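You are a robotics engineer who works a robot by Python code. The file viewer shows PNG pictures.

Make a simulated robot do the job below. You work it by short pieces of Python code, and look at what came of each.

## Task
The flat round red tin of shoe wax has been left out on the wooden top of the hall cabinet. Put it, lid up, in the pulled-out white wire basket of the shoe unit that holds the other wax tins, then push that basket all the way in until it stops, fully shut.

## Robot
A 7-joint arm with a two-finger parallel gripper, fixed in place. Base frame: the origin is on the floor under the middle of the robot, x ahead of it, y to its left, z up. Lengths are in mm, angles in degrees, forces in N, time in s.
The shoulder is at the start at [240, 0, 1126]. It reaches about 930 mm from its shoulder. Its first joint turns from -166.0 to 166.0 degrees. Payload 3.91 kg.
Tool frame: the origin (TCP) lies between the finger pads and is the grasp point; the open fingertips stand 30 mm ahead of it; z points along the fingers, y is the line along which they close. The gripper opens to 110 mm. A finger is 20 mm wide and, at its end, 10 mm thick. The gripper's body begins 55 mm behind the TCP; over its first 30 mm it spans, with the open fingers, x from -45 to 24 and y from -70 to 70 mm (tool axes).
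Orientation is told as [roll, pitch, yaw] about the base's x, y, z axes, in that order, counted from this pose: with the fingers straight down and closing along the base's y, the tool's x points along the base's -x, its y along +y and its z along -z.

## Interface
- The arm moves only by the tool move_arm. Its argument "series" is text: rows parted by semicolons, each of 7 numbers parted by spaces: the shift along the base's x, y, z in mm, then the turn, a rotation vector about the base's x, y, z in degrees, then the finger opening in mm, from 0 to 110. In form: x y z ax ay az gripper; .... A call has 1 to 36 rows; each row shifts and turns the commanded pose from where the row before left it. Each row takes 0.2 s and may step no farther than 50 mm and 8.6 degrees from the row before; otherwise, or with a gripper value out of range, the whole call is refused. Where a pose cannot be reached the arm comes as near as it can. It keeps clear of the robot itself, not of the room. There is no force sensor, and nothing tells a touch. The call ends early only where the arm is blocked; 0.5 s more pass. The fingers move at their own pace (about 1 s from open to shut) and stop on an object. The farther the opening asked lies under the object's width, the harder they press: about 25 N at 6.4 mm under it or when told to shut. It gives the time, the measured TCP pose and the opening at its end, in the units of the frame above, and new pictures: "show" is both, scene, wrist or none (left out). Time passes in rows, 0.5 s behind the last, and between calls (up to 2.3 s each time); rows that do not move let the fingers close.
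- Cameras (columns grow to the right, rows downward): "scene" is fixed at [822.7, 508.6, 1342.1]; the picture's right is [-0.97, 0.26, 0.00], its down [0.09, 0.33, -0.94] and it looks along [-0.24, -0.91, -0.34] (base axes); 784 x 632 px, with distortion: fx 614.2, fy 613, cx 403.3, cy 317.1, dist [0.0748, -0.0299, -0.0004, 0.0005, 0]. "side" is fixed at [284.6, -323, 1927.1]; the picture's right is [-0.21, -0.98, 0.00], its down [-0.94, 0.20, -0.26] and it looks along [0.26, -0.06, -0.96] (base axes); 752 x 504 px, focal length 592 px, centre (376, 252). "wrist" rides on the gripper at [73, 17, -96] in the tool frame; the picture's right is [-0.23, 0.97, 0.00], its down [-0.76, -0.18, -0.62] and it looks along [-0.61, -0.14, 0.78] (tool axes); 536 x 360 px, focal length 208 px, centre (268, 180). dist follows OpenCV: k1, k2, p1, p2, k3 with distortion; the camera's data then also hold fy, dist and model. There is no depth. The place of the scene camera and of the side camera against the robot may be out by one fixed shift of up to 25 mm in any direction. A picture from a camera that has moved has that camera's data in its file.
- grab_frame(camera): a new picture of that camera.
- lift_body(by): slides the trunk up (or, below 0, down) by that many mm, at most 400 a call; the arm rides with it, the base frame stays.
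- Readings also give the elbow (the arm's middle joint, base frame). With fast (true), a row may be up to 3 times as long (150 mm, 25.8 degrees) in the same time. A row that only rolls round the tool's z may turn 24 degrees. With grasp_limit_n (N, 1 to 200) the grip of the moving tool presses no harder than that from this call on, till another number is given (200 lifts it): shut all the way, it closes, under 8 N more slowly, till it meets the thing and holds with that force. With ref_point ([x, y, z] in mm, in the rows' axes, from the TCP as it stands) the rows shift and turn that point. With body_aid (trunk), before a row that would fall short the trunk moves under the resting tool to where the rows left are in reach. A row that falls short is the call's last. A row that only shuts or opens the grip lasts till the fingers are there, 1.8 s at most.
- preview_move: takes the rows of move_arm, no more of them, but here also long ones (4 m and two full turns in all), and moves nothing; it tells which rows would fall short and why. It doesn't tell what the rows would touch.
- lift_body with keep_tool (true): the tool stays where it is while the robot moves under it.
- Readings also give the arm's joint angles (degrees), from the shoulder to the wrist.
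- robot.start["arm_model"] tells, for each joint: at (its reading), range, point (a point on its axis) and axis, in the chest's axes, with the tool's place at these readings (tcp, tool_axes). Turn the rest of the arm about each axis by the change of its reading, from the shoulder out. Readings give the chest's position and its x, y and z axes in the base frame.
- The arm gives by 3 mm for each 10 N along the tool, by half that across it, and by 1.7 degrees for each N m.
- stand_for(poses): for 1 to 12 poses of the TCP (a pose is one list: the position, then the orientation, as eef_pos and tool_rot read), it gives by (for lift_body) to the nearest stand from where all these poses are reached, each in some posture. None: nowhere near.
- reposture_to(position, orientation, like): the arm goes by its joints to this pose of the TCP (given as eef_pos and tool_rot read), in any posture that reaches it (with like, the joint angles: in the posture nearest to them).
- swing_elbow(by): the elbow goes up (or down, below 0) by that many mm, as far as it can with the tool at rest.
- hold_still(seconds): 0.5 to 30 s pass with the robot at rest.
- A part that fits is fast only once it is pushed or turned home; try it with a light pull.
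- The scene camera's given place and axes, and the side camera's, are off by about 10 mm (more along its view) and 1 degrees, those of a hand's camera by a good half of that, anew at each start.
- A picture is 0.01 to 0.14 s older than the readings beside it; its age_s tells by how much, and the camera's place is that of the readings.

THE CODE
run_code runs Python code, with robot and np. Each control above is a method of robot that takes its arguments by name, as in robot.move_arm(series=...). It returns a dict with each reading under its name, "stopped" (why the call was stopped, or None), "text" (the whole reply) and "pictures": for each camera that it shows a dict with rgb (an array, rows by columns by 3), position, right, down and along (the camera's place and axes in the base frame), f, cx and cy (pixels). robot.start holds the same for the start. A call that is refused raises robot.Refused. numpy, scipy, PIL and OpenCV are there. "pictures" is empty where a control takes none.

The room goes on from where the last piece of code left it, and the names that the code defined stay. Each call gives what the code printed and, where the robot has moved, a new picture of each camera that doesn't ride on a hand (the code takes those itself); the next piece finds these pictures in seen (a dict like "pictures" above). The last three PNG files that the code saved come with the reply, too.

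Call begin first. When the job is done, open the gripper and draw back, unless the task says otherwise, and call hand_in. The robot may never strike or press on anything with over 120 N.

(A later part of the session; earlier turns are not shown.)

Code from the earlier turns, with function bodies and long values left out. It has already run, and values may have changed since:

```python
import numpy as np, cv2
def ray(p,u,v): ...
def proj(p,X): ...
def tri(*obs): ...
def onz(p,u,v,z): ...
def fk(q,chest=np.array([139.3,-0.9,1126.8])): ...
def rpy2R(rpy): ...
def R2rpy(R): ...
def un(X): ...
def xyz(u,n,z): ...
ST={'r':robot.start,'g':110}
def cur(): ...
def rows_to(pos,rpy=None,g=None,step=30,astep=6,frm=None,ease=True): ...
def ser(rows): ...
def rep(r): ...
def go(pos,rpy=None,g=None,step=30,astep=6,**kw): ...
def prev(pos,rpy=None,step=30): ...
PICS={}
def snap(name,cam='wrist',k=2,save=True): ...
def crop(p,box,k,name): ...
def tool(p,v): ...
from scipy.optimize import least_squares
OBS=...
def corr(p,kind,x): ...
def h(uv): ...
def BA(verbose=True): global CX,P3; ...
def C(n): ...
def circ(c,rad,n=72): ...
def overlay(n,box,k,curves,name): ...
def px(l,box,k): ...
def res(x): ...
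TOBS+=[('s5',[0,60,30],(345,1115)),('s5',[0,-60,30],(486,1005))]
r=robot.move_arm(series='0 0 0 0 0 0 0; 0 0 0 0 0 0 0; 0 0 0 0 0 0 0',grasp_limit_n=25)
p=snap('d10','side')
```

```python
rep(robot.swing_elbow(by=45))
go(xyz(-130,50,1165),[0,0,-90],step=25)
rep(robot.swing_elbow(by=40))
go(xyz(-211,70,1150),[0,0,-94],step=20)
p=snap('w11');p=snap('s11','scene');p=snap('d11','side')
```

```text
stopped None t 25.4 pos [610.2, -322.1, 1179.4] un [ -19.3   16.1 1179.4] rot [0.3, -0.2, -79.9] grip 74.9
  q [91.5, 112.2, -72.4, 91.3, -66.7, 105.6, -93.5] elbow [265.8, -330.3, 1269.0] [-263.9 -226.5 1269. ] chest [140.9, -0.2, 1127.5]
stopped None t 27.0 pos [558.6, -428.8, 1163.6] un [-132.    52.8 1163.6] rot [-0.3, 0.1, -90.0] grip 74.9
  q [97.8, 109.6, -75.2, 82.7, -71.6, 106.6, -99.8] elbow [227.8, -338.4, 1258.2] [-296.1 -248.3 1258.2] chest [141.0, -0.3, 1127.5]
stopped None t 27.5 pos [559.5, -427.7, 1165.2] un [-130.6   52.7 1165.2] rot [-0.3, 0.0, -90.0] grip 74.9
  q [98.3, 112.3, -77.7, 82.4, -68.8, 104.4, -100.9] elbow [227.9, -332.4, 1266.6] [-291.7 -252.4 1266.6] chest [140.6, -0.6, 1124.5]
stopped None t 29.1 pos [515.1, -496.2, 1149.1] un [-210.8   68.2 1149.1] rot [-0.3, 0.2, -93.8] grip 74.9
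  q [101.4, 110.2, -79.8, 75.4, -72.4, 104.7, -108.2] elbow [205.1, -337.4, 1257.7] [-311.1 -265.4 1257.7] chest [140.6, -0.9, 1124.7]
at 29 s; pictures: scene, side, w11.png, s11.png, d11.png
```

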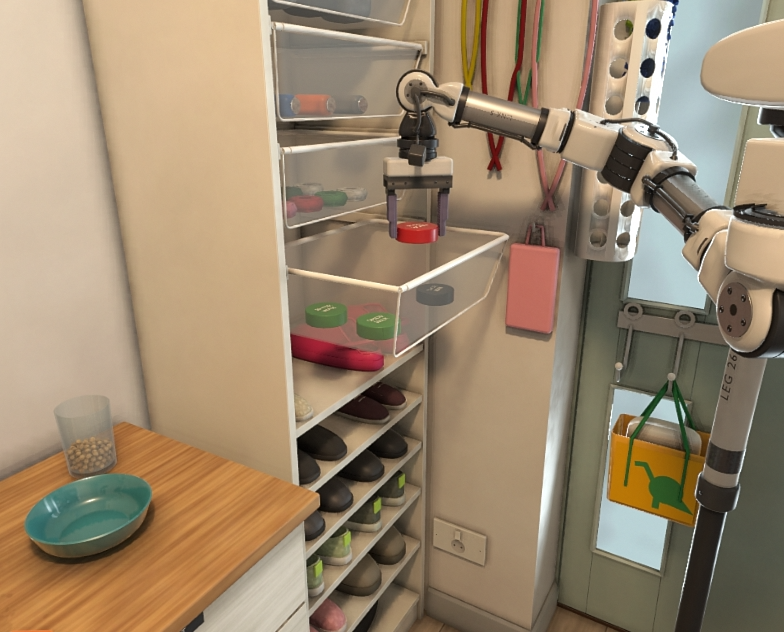

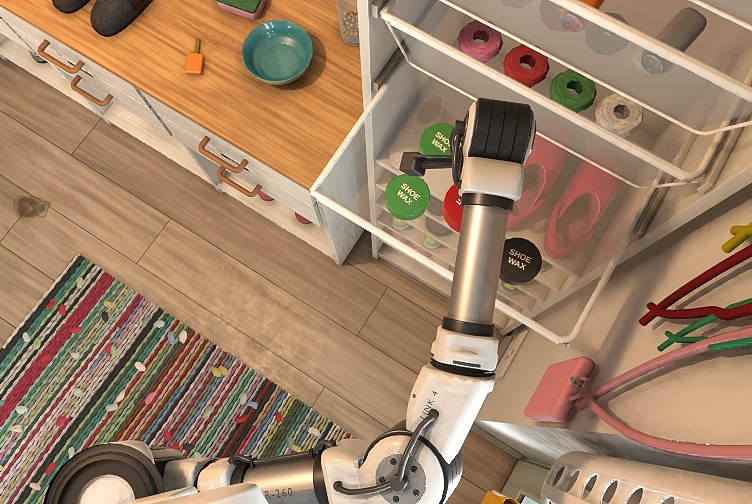

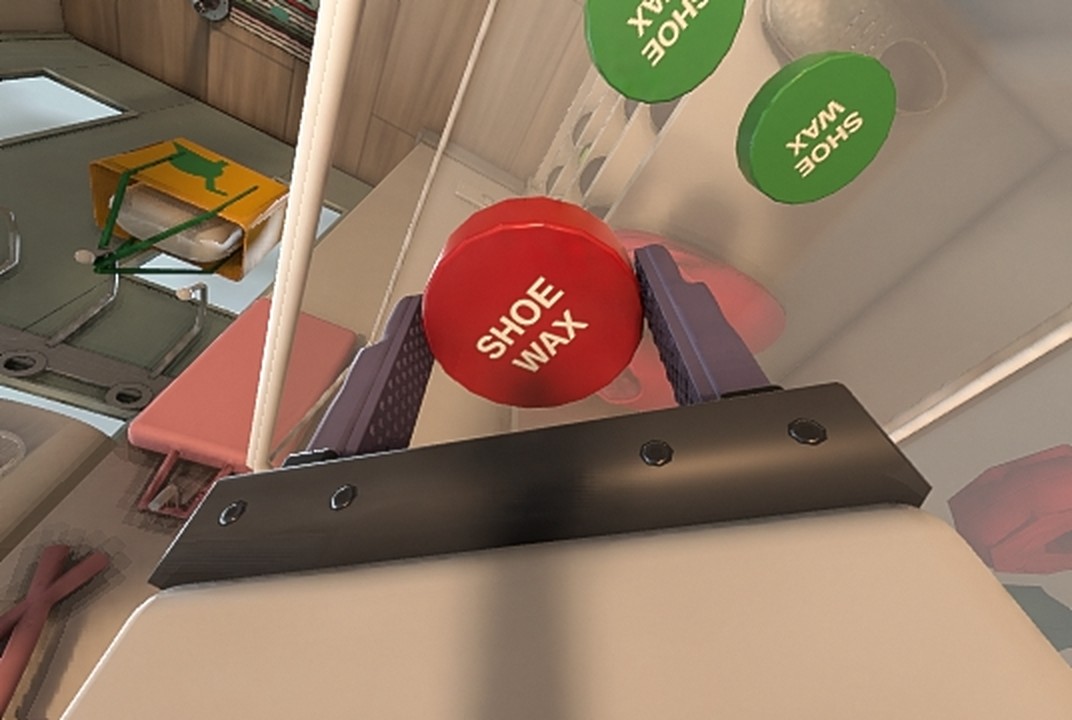

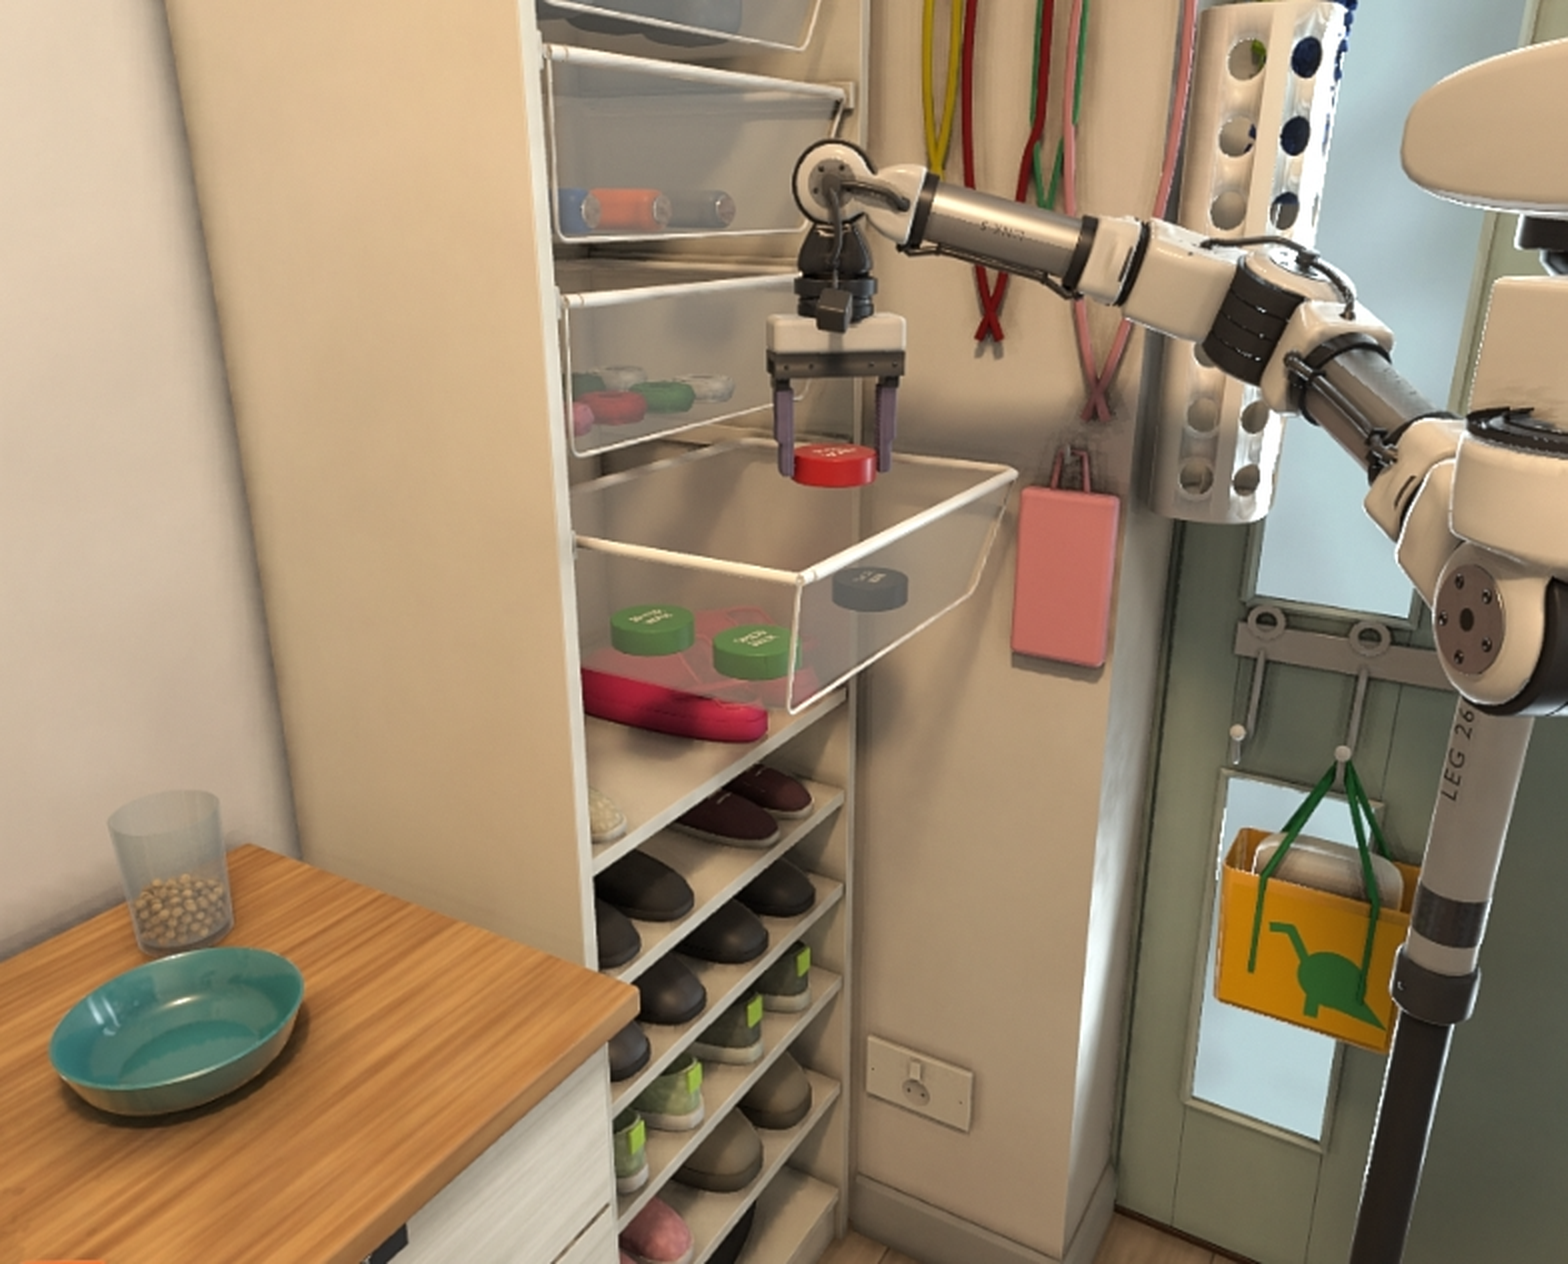

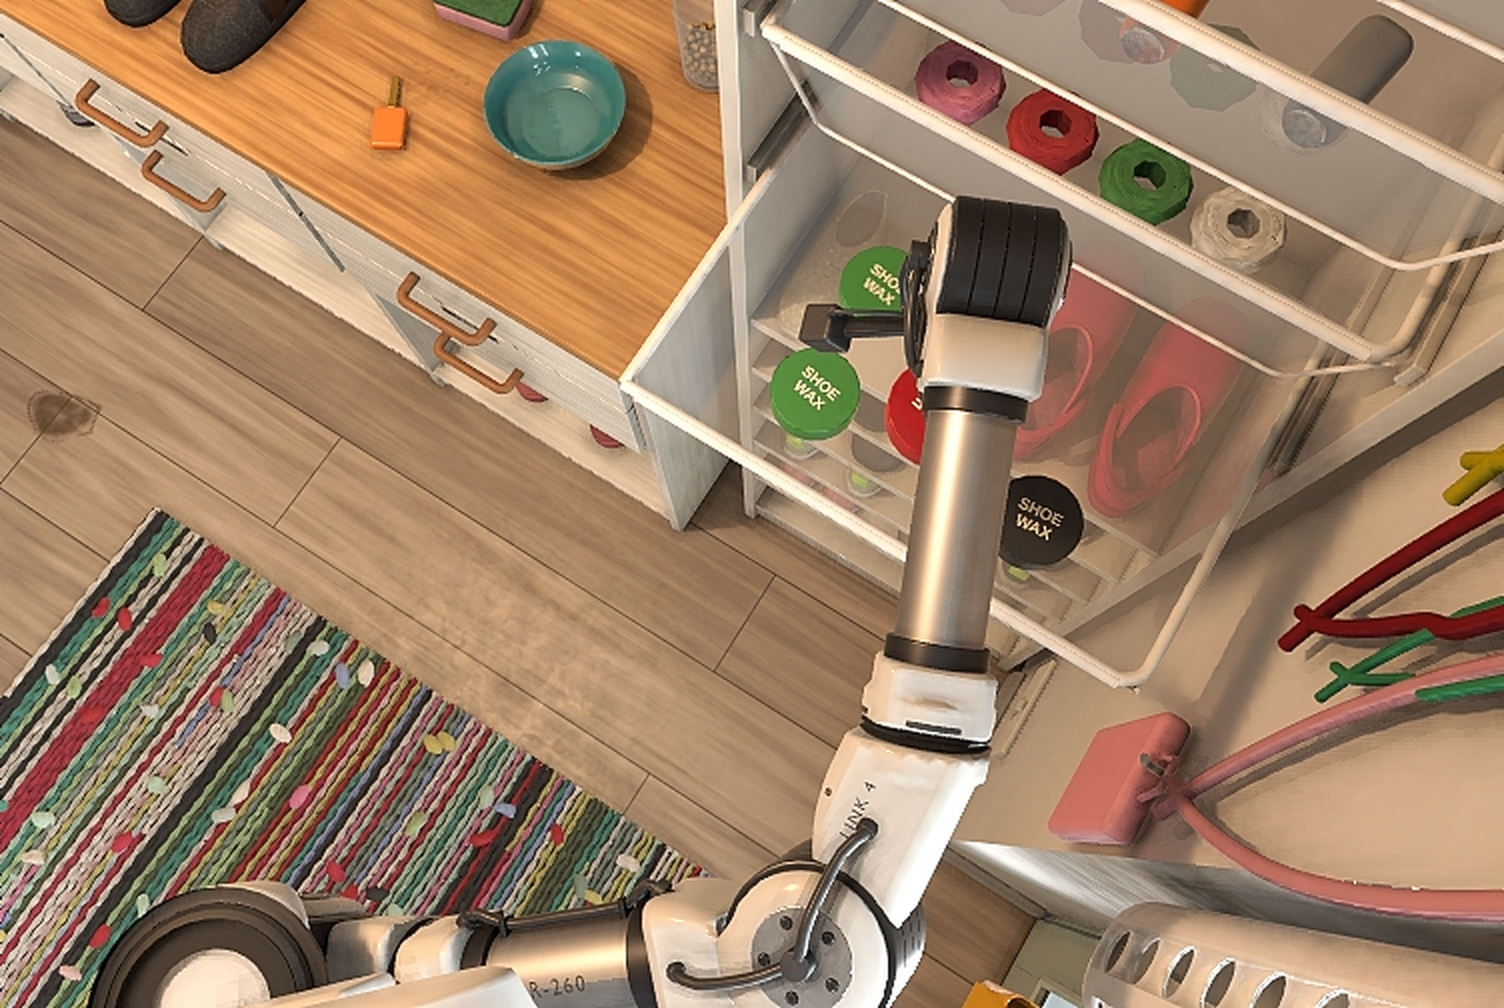

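```python
OBS['g1']['w11']=(824,137);OBS['g1']['w10']=(617,385);OBS['rimL']['w10']=(506,147);OBS['cab']['w10']=(657,54)
OBS['g2']['w11']=(672,14)
OBS['sock'].pop('w5')
cube={'d2':(167,208),'d3':(308,184),'d10':(505,256),'d11':(826,328),'s1':(930,288),'s2':(647,503),'s3':(514,675),'s4':(467,838),'s10':(798,290),'s11':(835,310)}
s=least_squares(lambda v:np.ravel([proj(C(n),tool(PICS[n],v))-h(uv) for n,uv in cube.items()]),[80,17,-105]);print(s.x,s.fun.round(1))
TOBS+=[('s10',[0,42.5,30],(719,497)),('s10',[0,-42.5,30],(833,484)),('s11',[0,42.5,30],(787,476)),('s11',[0,-42.5,30],(884,470))]
base=list(TOBS)
for it in range(3):
    TOBS=base+[(n,list(s.x.round(1)),uv) for n,uv in cube.items()]
    if it==2: BA()
    else:
        import io,contextlib
        with contextlib.redirect_stdout(io.StringIO()): BA()
    s=least_squares(lambda v:np.ravel([proj(C(n),tool(PICS[n],v))-h(uv) for n,uv in cube.items()]),[80,17,-105])
print(s.x)
g1=P3['g1'];g2=P3['g2'];b=P3['blk']
cs=[circ(g,37.3,36) for g in (g1,g2,b)]+[circ(g-[0,0,22],37.3,36) for g in (g1,g2,b)]
overlay('s11',(290,270,470,360),7,cs,'c1')
overlay('w11',(280,0,460,110),6,cs[:2]+cs[3:5],'c2')
```

```text
[  82.1   19.1 -113. ] [ 0.9 -2.2 -0.  -0.9  0.5 -1.2  2.1 -1.1  2.   0.2  0.9  0.3  1.3  1.4  0.4  0.9  0.6 -1.  -0.7 -0. ]
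[[ 14.    1.2 -11.1   0.3  -0.1  -0.2]
 [ -4.6  13.4   5.9  -0.5  -0.3   0.6]
 [  2.1  -1.4  -7.1  -0.9   0.2  -0.1]]
red [ 881.4 -182.9  804.7] [269.  115.1 804.7]
cab [ 731.6 -274.6  775.1] [ 99.   70.7 775.1]
g2 [ 602.1 -436.4  993. ] [-107.4   89.5  993. ]
g1 [ 678.4 -513.8  992.7] [-110.3  198.2  992.7]
blk [ 452.6 -583.6  992.7] [-317.2   83.7  992.7]
rimL [ 600.3 -285.6 1090.9] [   0.1  -16.3 1090.9]
rimR [ 305.6 -588.5 1090.1] [-422.5  -18.9 1090.1]
botL [ 600.1 -326.3  970.3] [-29.4  11.7 970.3]
sock [ 345.7 -687.4  279.3] [-466.1   78.5  279.3]
key [1064.9  -82.7  788.3] [468.4 178.  788.3]
up1L [ 741.7 -426.6 1273.7] [  -3.5  183.4 1273.7]
up1R [ 443.7 -725.5 1272.1] [-425.6  175.6 1272.1]
up1botL [ 737.3 -469.7 1150.4] [ -37.6  210.  1150.4]
up1botR [ 482.4 -731.8 1149.2] [-403.4  207.9 1149.2]
[('red', 'w5', array([-0.6,  1.9])), ('cab', 's0', array([0.4, 3.1])), ('cab', 'w0', array([-1. ,  1.3])), ('cab', 'w1', array([-0.4,  2.1])), ('cab', 'w10', array([ 1. , -1.6])), ('g2', 'd0', array([ 0.3, -1.8])), ('g1', 'w0', array([-0.8,  1.6])), ('sock', 'w0', array([ 0.4, -2. ])), ('key', 'w0', array([ 0.1, -1.5])), ([0, 60, 30], 's1', array([-1.6,  0.5])), ([10, -55, 30], 'w4', array([ 0.7, -1.4])), ([0, 60, 30], 's5', array([-0.4, -2. ])), ([0, 42.5, 30], 's10', array([ 1.1, -1.6])), ([0, -42.5, 30], 's10', array([-1.9, -0.7]))]
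[  81.6   19.7 -113.4]
at 29 s; pictures: c1.png, c2.png
```

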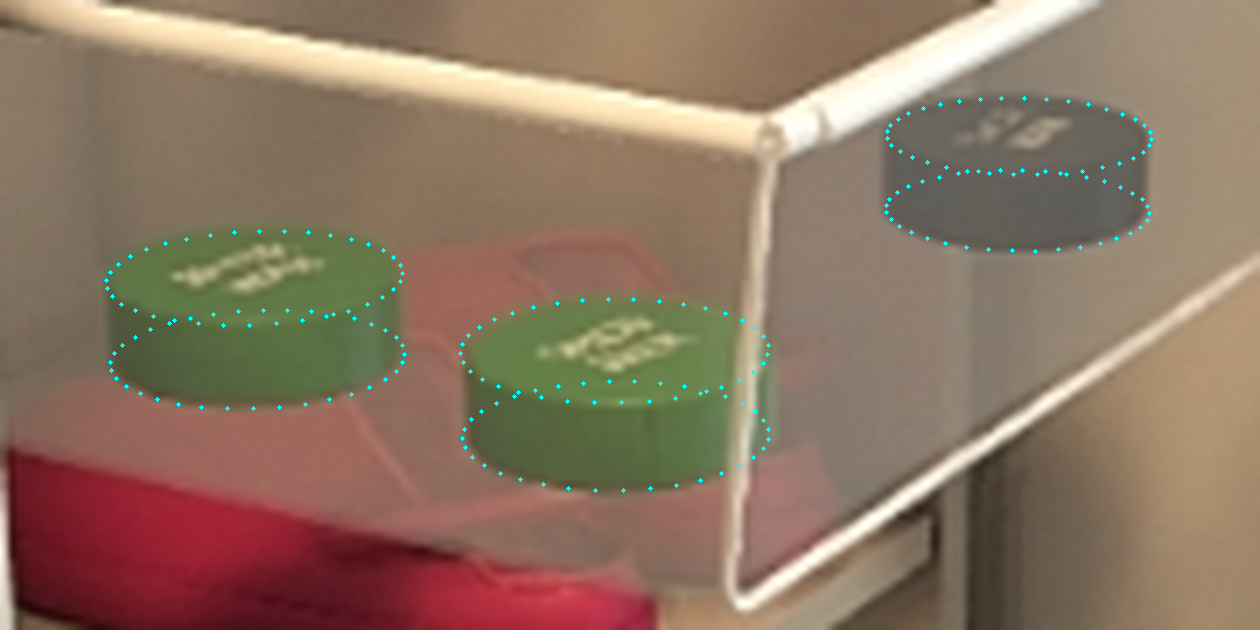

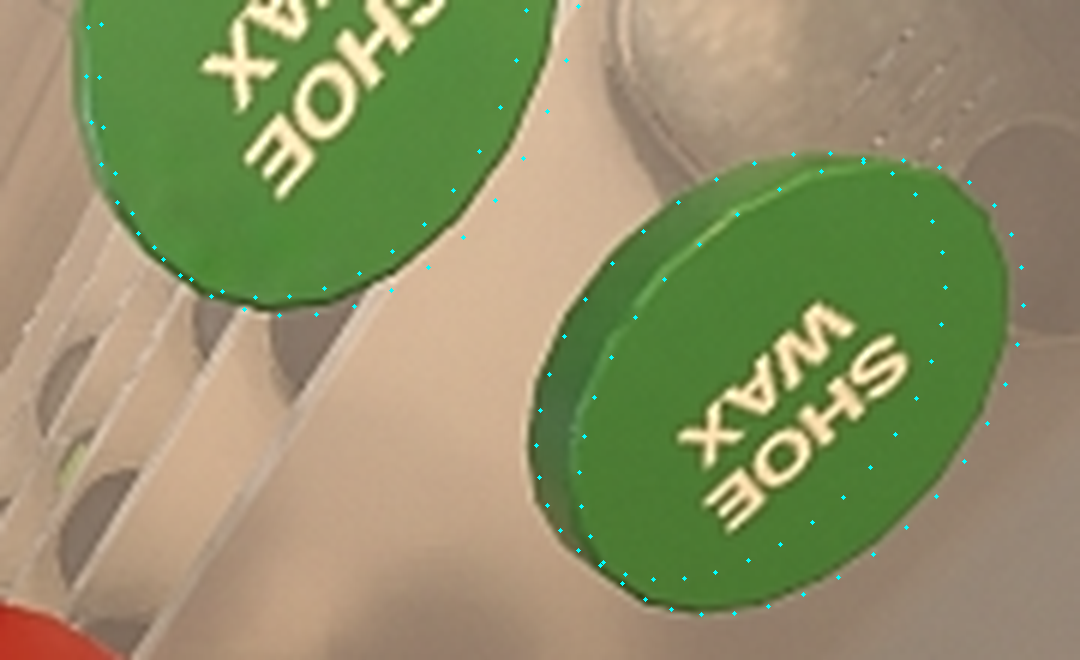

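```python
go(xyz(-212,85,1100),[0,0,-96],step=15)
rep(robot.swing_elbow(by=30))
go(xyz(-212,85,1030),[0,0,-96],step=15)
p=snap('w12');p=snap('s12','scene',save=False);p=snap('d12','side',save=False)
crop(PICS['s12'],(270,100,560,380),4,'c1');crop(PICS['d12'],(300,60,660,360),3,'c2')
```

```text
stopped None t 30.5 pos [527.6, -509.1, 1099.4] un [-211.4   86.1 1099.4] rot [0.3, -0.4, -95.9] grip 74.9
  q [100.6, 106.4, -82.9, 76.5, -75.8, 100.0, -105.8] elbow [212.0, -343.6, 1231.3] [-310.8 -256.1 1231.3] chest [140.7, -0.9, 1124.7]
stopped None t 31.1 pos [527.0, -508.6, 1102.0] un [-211.5   85.4 1102. ] rot [0.2, -0.4, -96.1] grip 74.9
  q [100.9, 110.7, -88.4, 76.5, -70.5, 95.8, -107.1] elbow [212.8, -338.3, 1256.2] [-306.4 -259.2 1256.2] chest [139.4, 0.6, 1126.6]
stopped None t 32.7 pos [526.2, -509.3, 1027.4] un [-212.5   85.3 1027.4] rot [0.0, 0.2, -96.0] grip 74.9
  q [101.9, 106.4, -92.8, 80.8, -73.2, 90.0, -105.6] elbow [205.3, -346.3, 1222.1] [-317.4 -259.1 1222.1] chest [139.8, 0.1, 1123.8]
at 33 s; pictures: scene, side, w12.png, c1.png, c2.png
```

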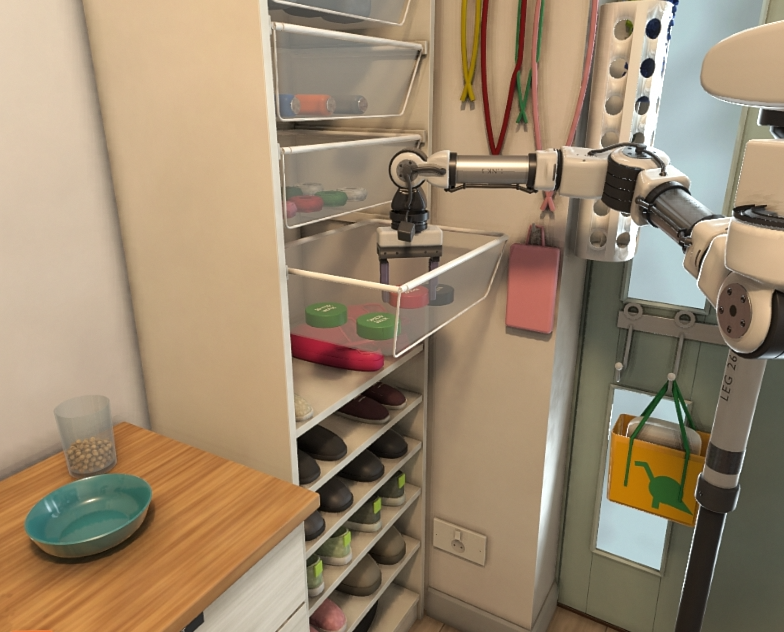

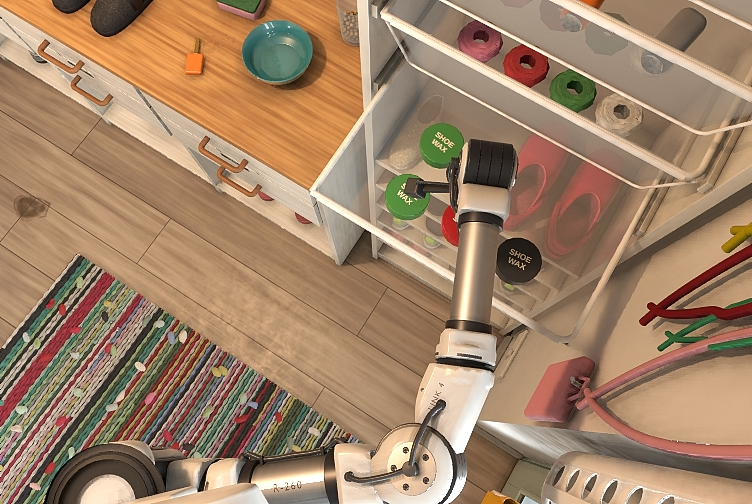

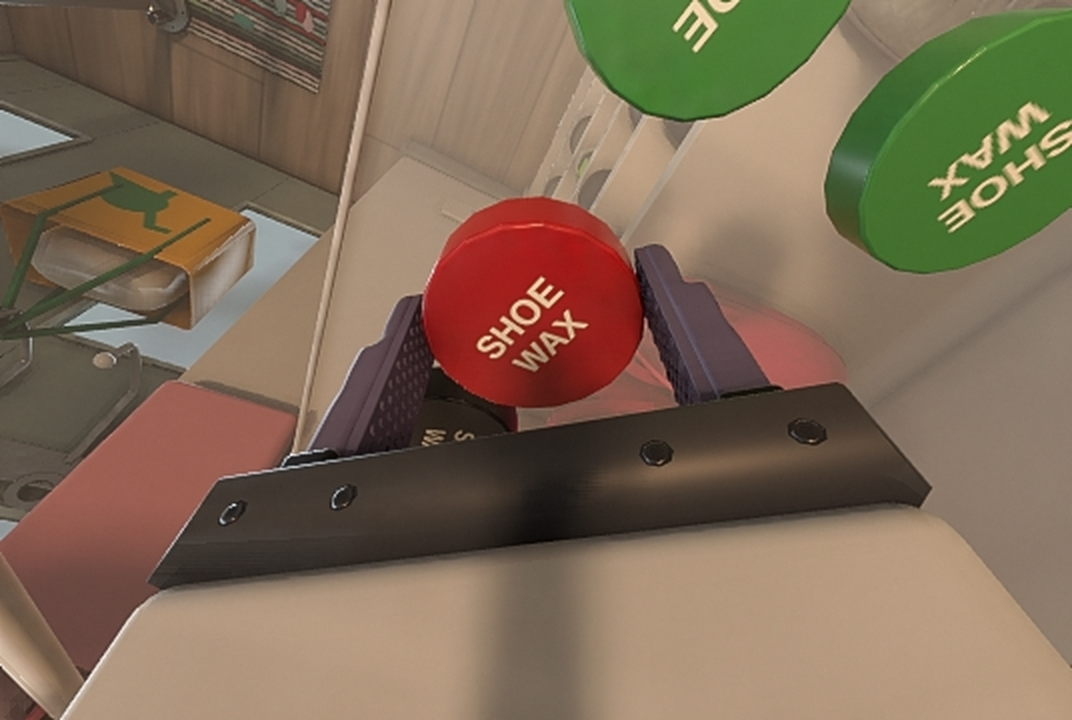

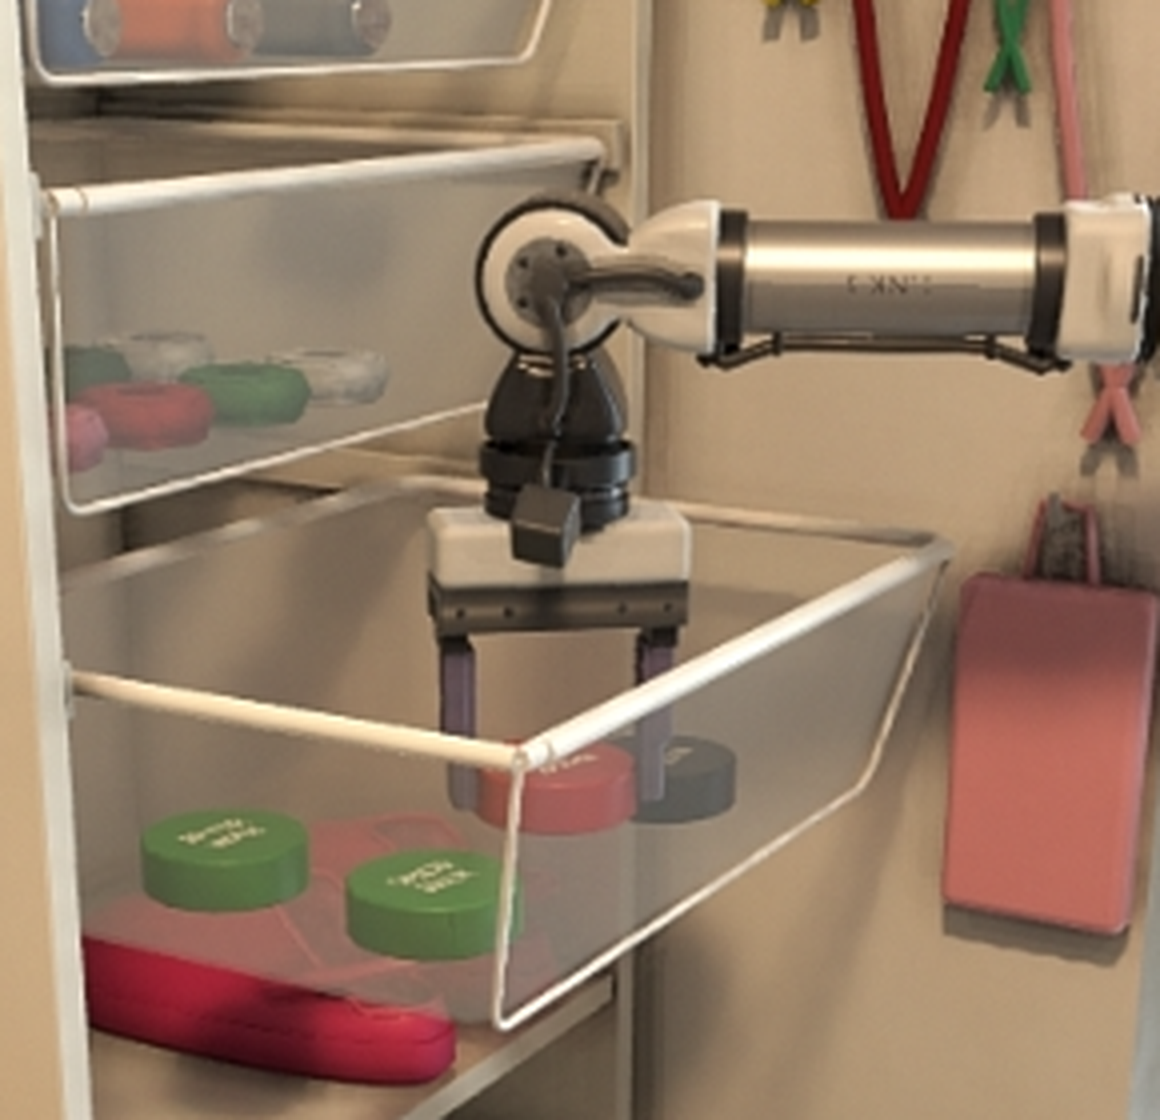

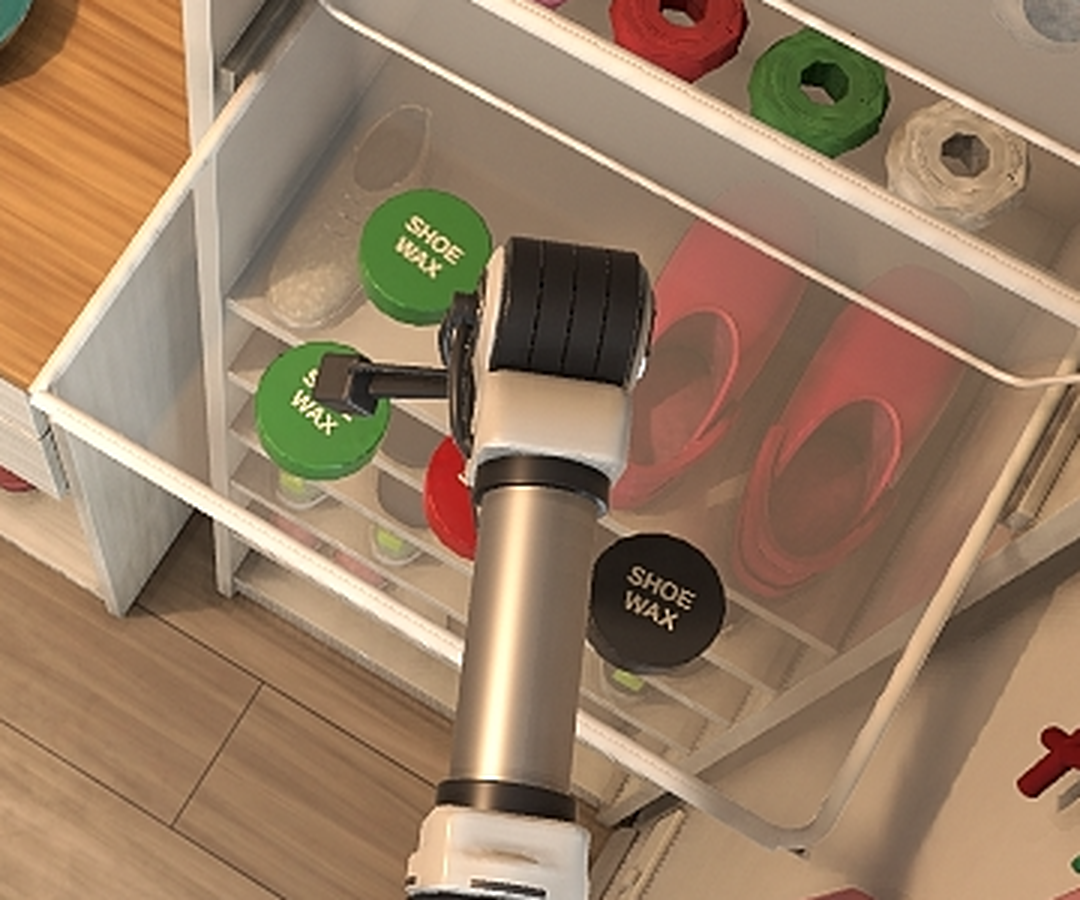

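```python
go(xyz(-212,86,1008),[0,0,-96],step=7)
p=snap('w13');p=snap('s13','scene',save=False)
mid=(P3['g2']+P3['blk'])/2
P,R=cur();c=np.r_[P[:2],mid[2]]
overlay('s13',(345,270,465,350),10,[circ(c,37.3,36),circ(c-[0,0,22],37.3,36)],'c1')
```

```text
stopped None t 34.0 pos [527.1, -509.5, 1008.6] un [-212.    86.  1008.6] rot [0.0, 0.3, -96.0] grip 74.9
  q [101.7, 104.9, -93.9, 81.3, -74.5, 88.5, -105.2] elbow [203.6, -348.6, 1214.2] [-320.2 -258.7 1214.2] chest [139.8, 0.1, 1123.8]
at 34 s; pictures: scene, side, w13.png, c1.png
```

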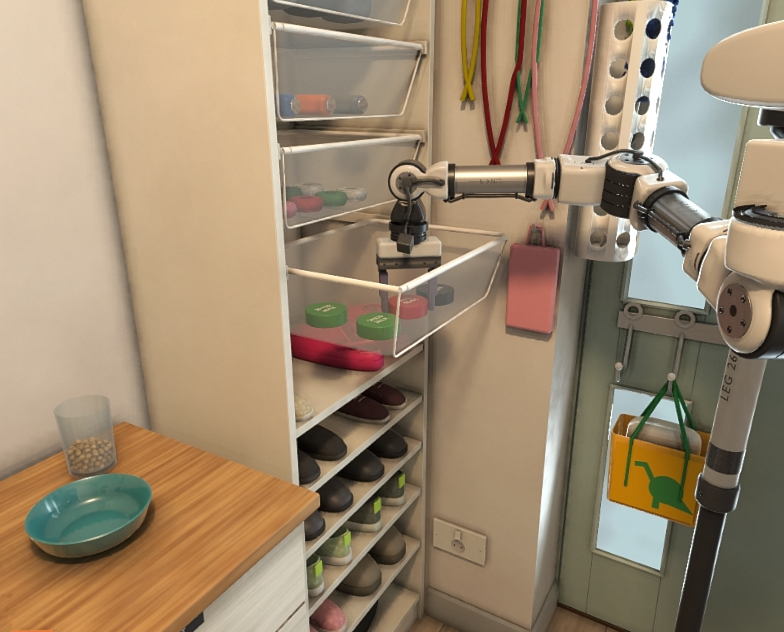

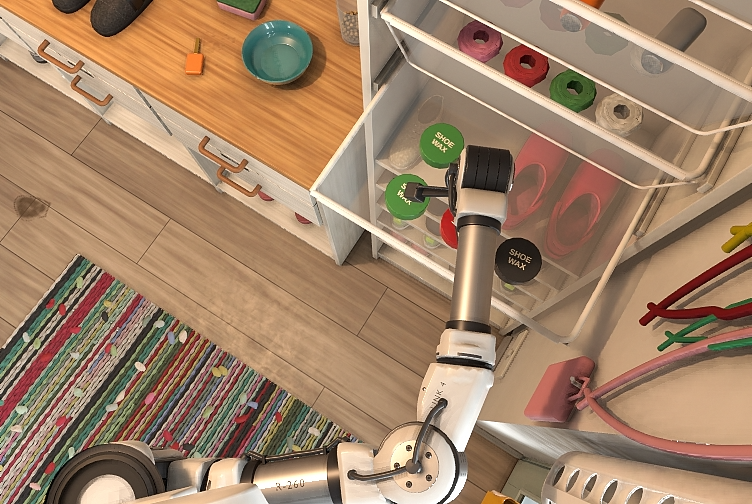

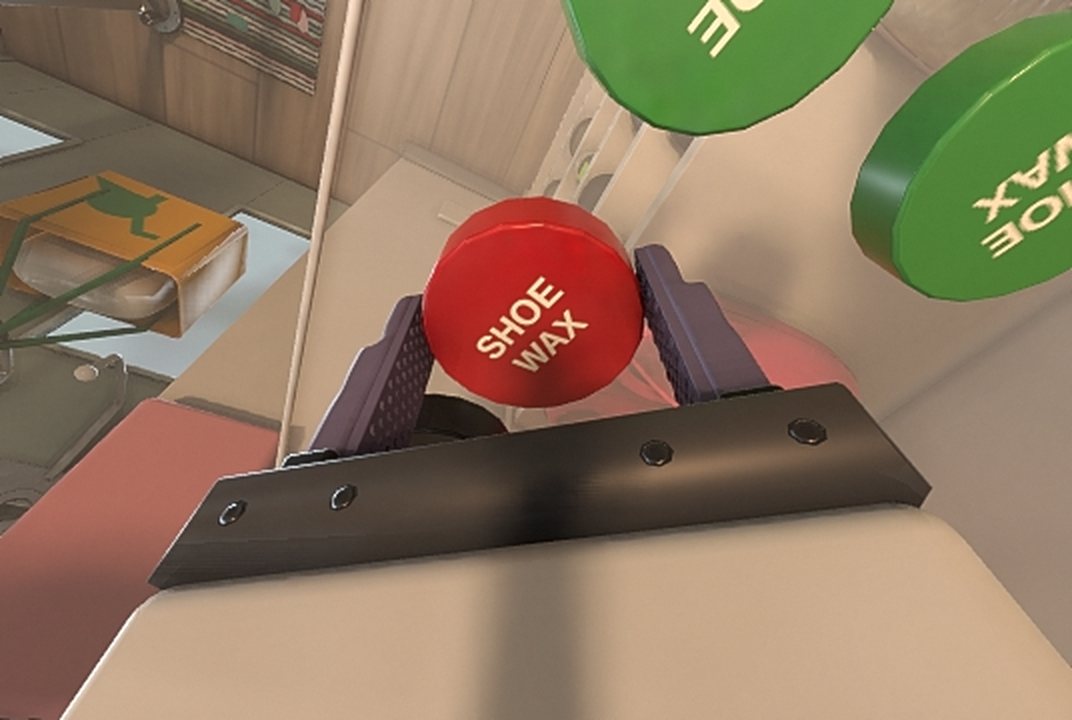

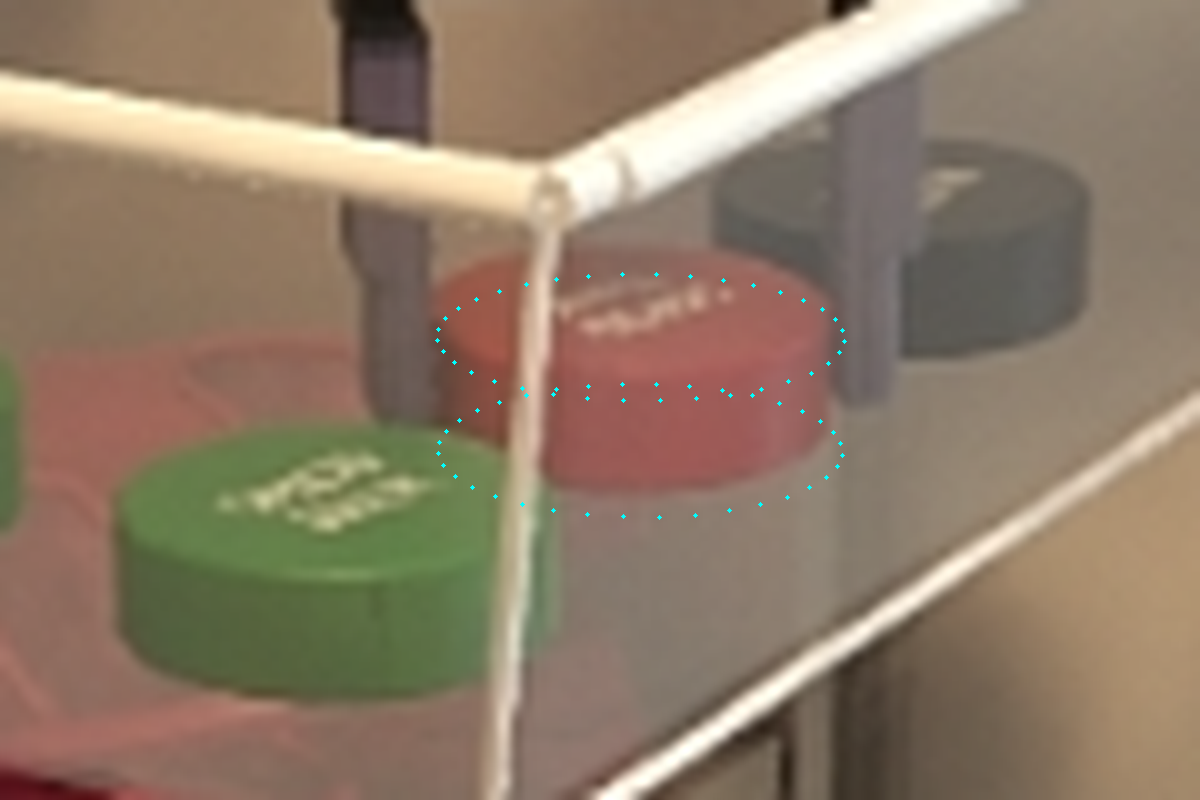

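```python
r=robot.move_arm(series='0 0 -2 0 0 0 0; 0 0 -2 0 0 0 0; 0 0 -1.7 0 0 0 0; 0 0 0 0 0 0 0');rep(r)
p=snap('w14');p=snap('s14','scene',save=False)
overlay('s14',(345,270,465,350),10,[circ(c,37.3,36),circ(c-[0,0,22],37.3,36)],'c1')
```

```text
stopped None t 34.9 pos [527.0, -508.8, 1004.6] un [-211.6   85.5 1004.6] rot [-0.2, 0.0, -96.1] grip 74.9
  q [101.6, 104.7, -94.2, 81.4, -74.8, 88.3, -105.1] elbow [202.5, -348.8, 1213.5] [-321.1 -259.4 1213.5] chest [139.7, 0.3, 1123.9]
at 35 s; pictures: scene, side, w14.png, c1.png
```

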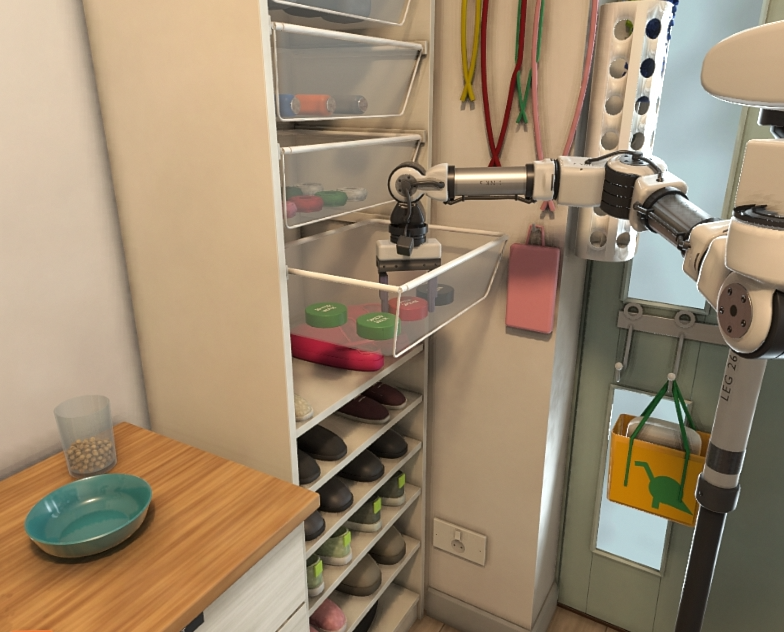

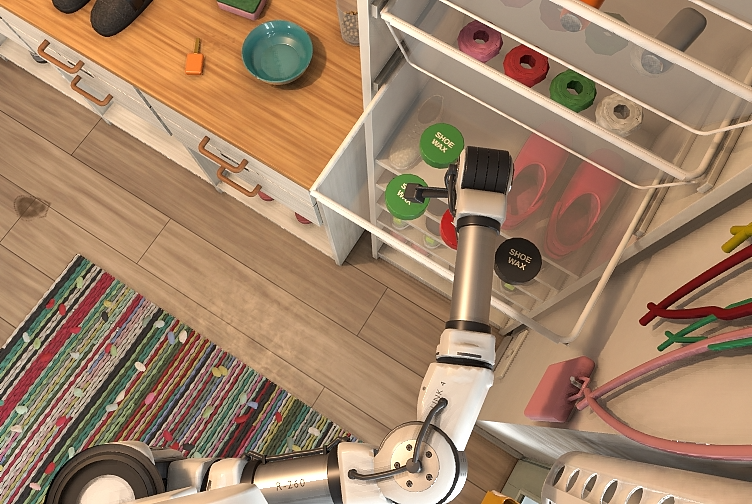

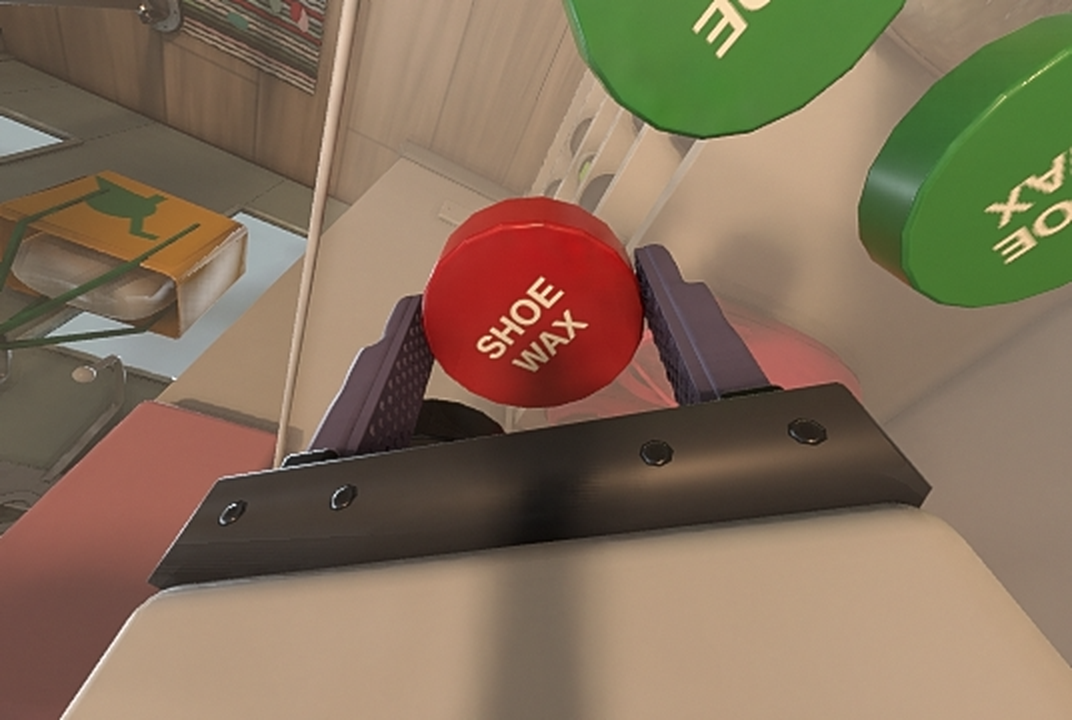

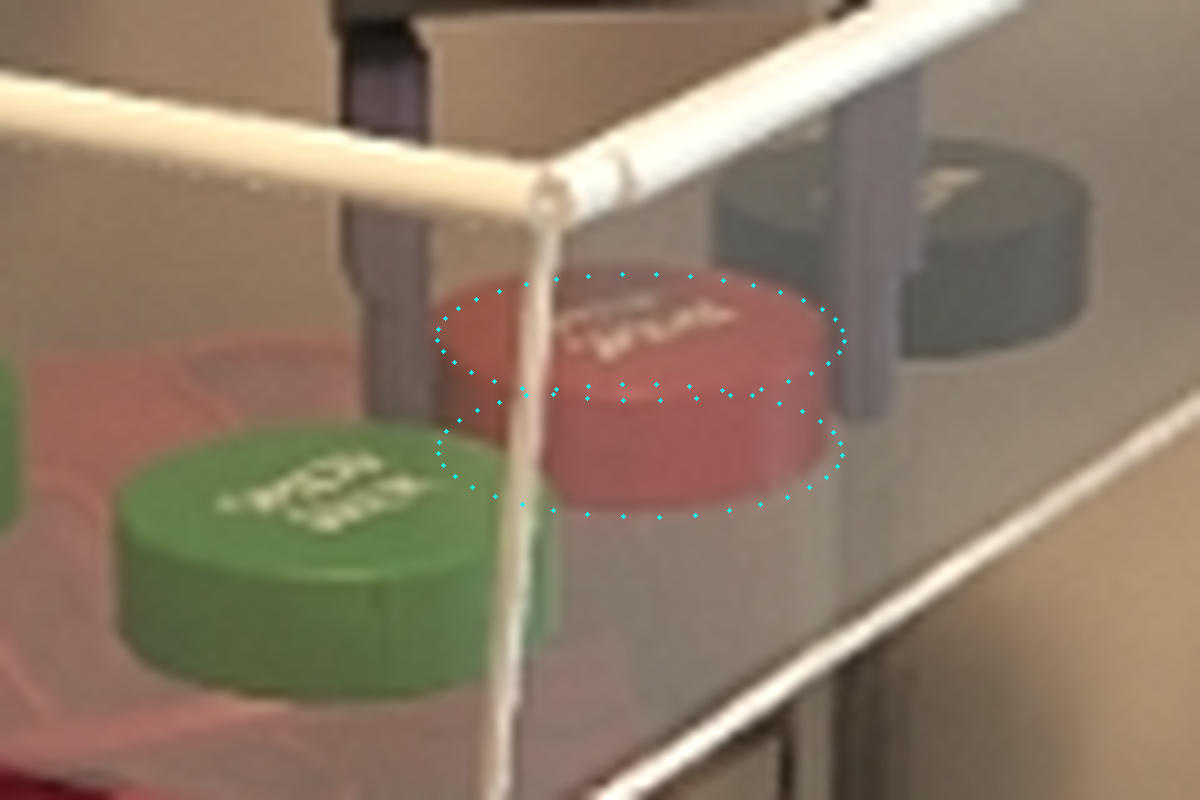

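```python
r=robot.move_arm(series='0 0 -0.5 0 0 0 0; 0 0 0 0 0 0 80; 0 0 0 0 0 0 92; 0 0 0 0 0 0 92');rep(r);ST['g']=92
p=snap('w15');p=snap('s15','scene',save=False)
overlay('s15',(345,270,465,350),10,[circ(c,37.3,36),circ(c-[0,0,22],37.3,36)],'c1')
```

```text
stopped None t 36.6 pos [527.4, -508.7, 1002.6] un [-211.3   85.7 1002.6] rot [0.0, 0.1, -95.9] grip 91.9
  q [101.9, 104.5, -94.3, 81.9, -75.0, 87.9, -104.9] elbow [202.7, -350.4, 1208.6] [-322.1 -258.1 1208.6] chest [139.8, 0.1, 1123.8]
at 37 s; pictures: scene, side, w15.png, c1.png
```

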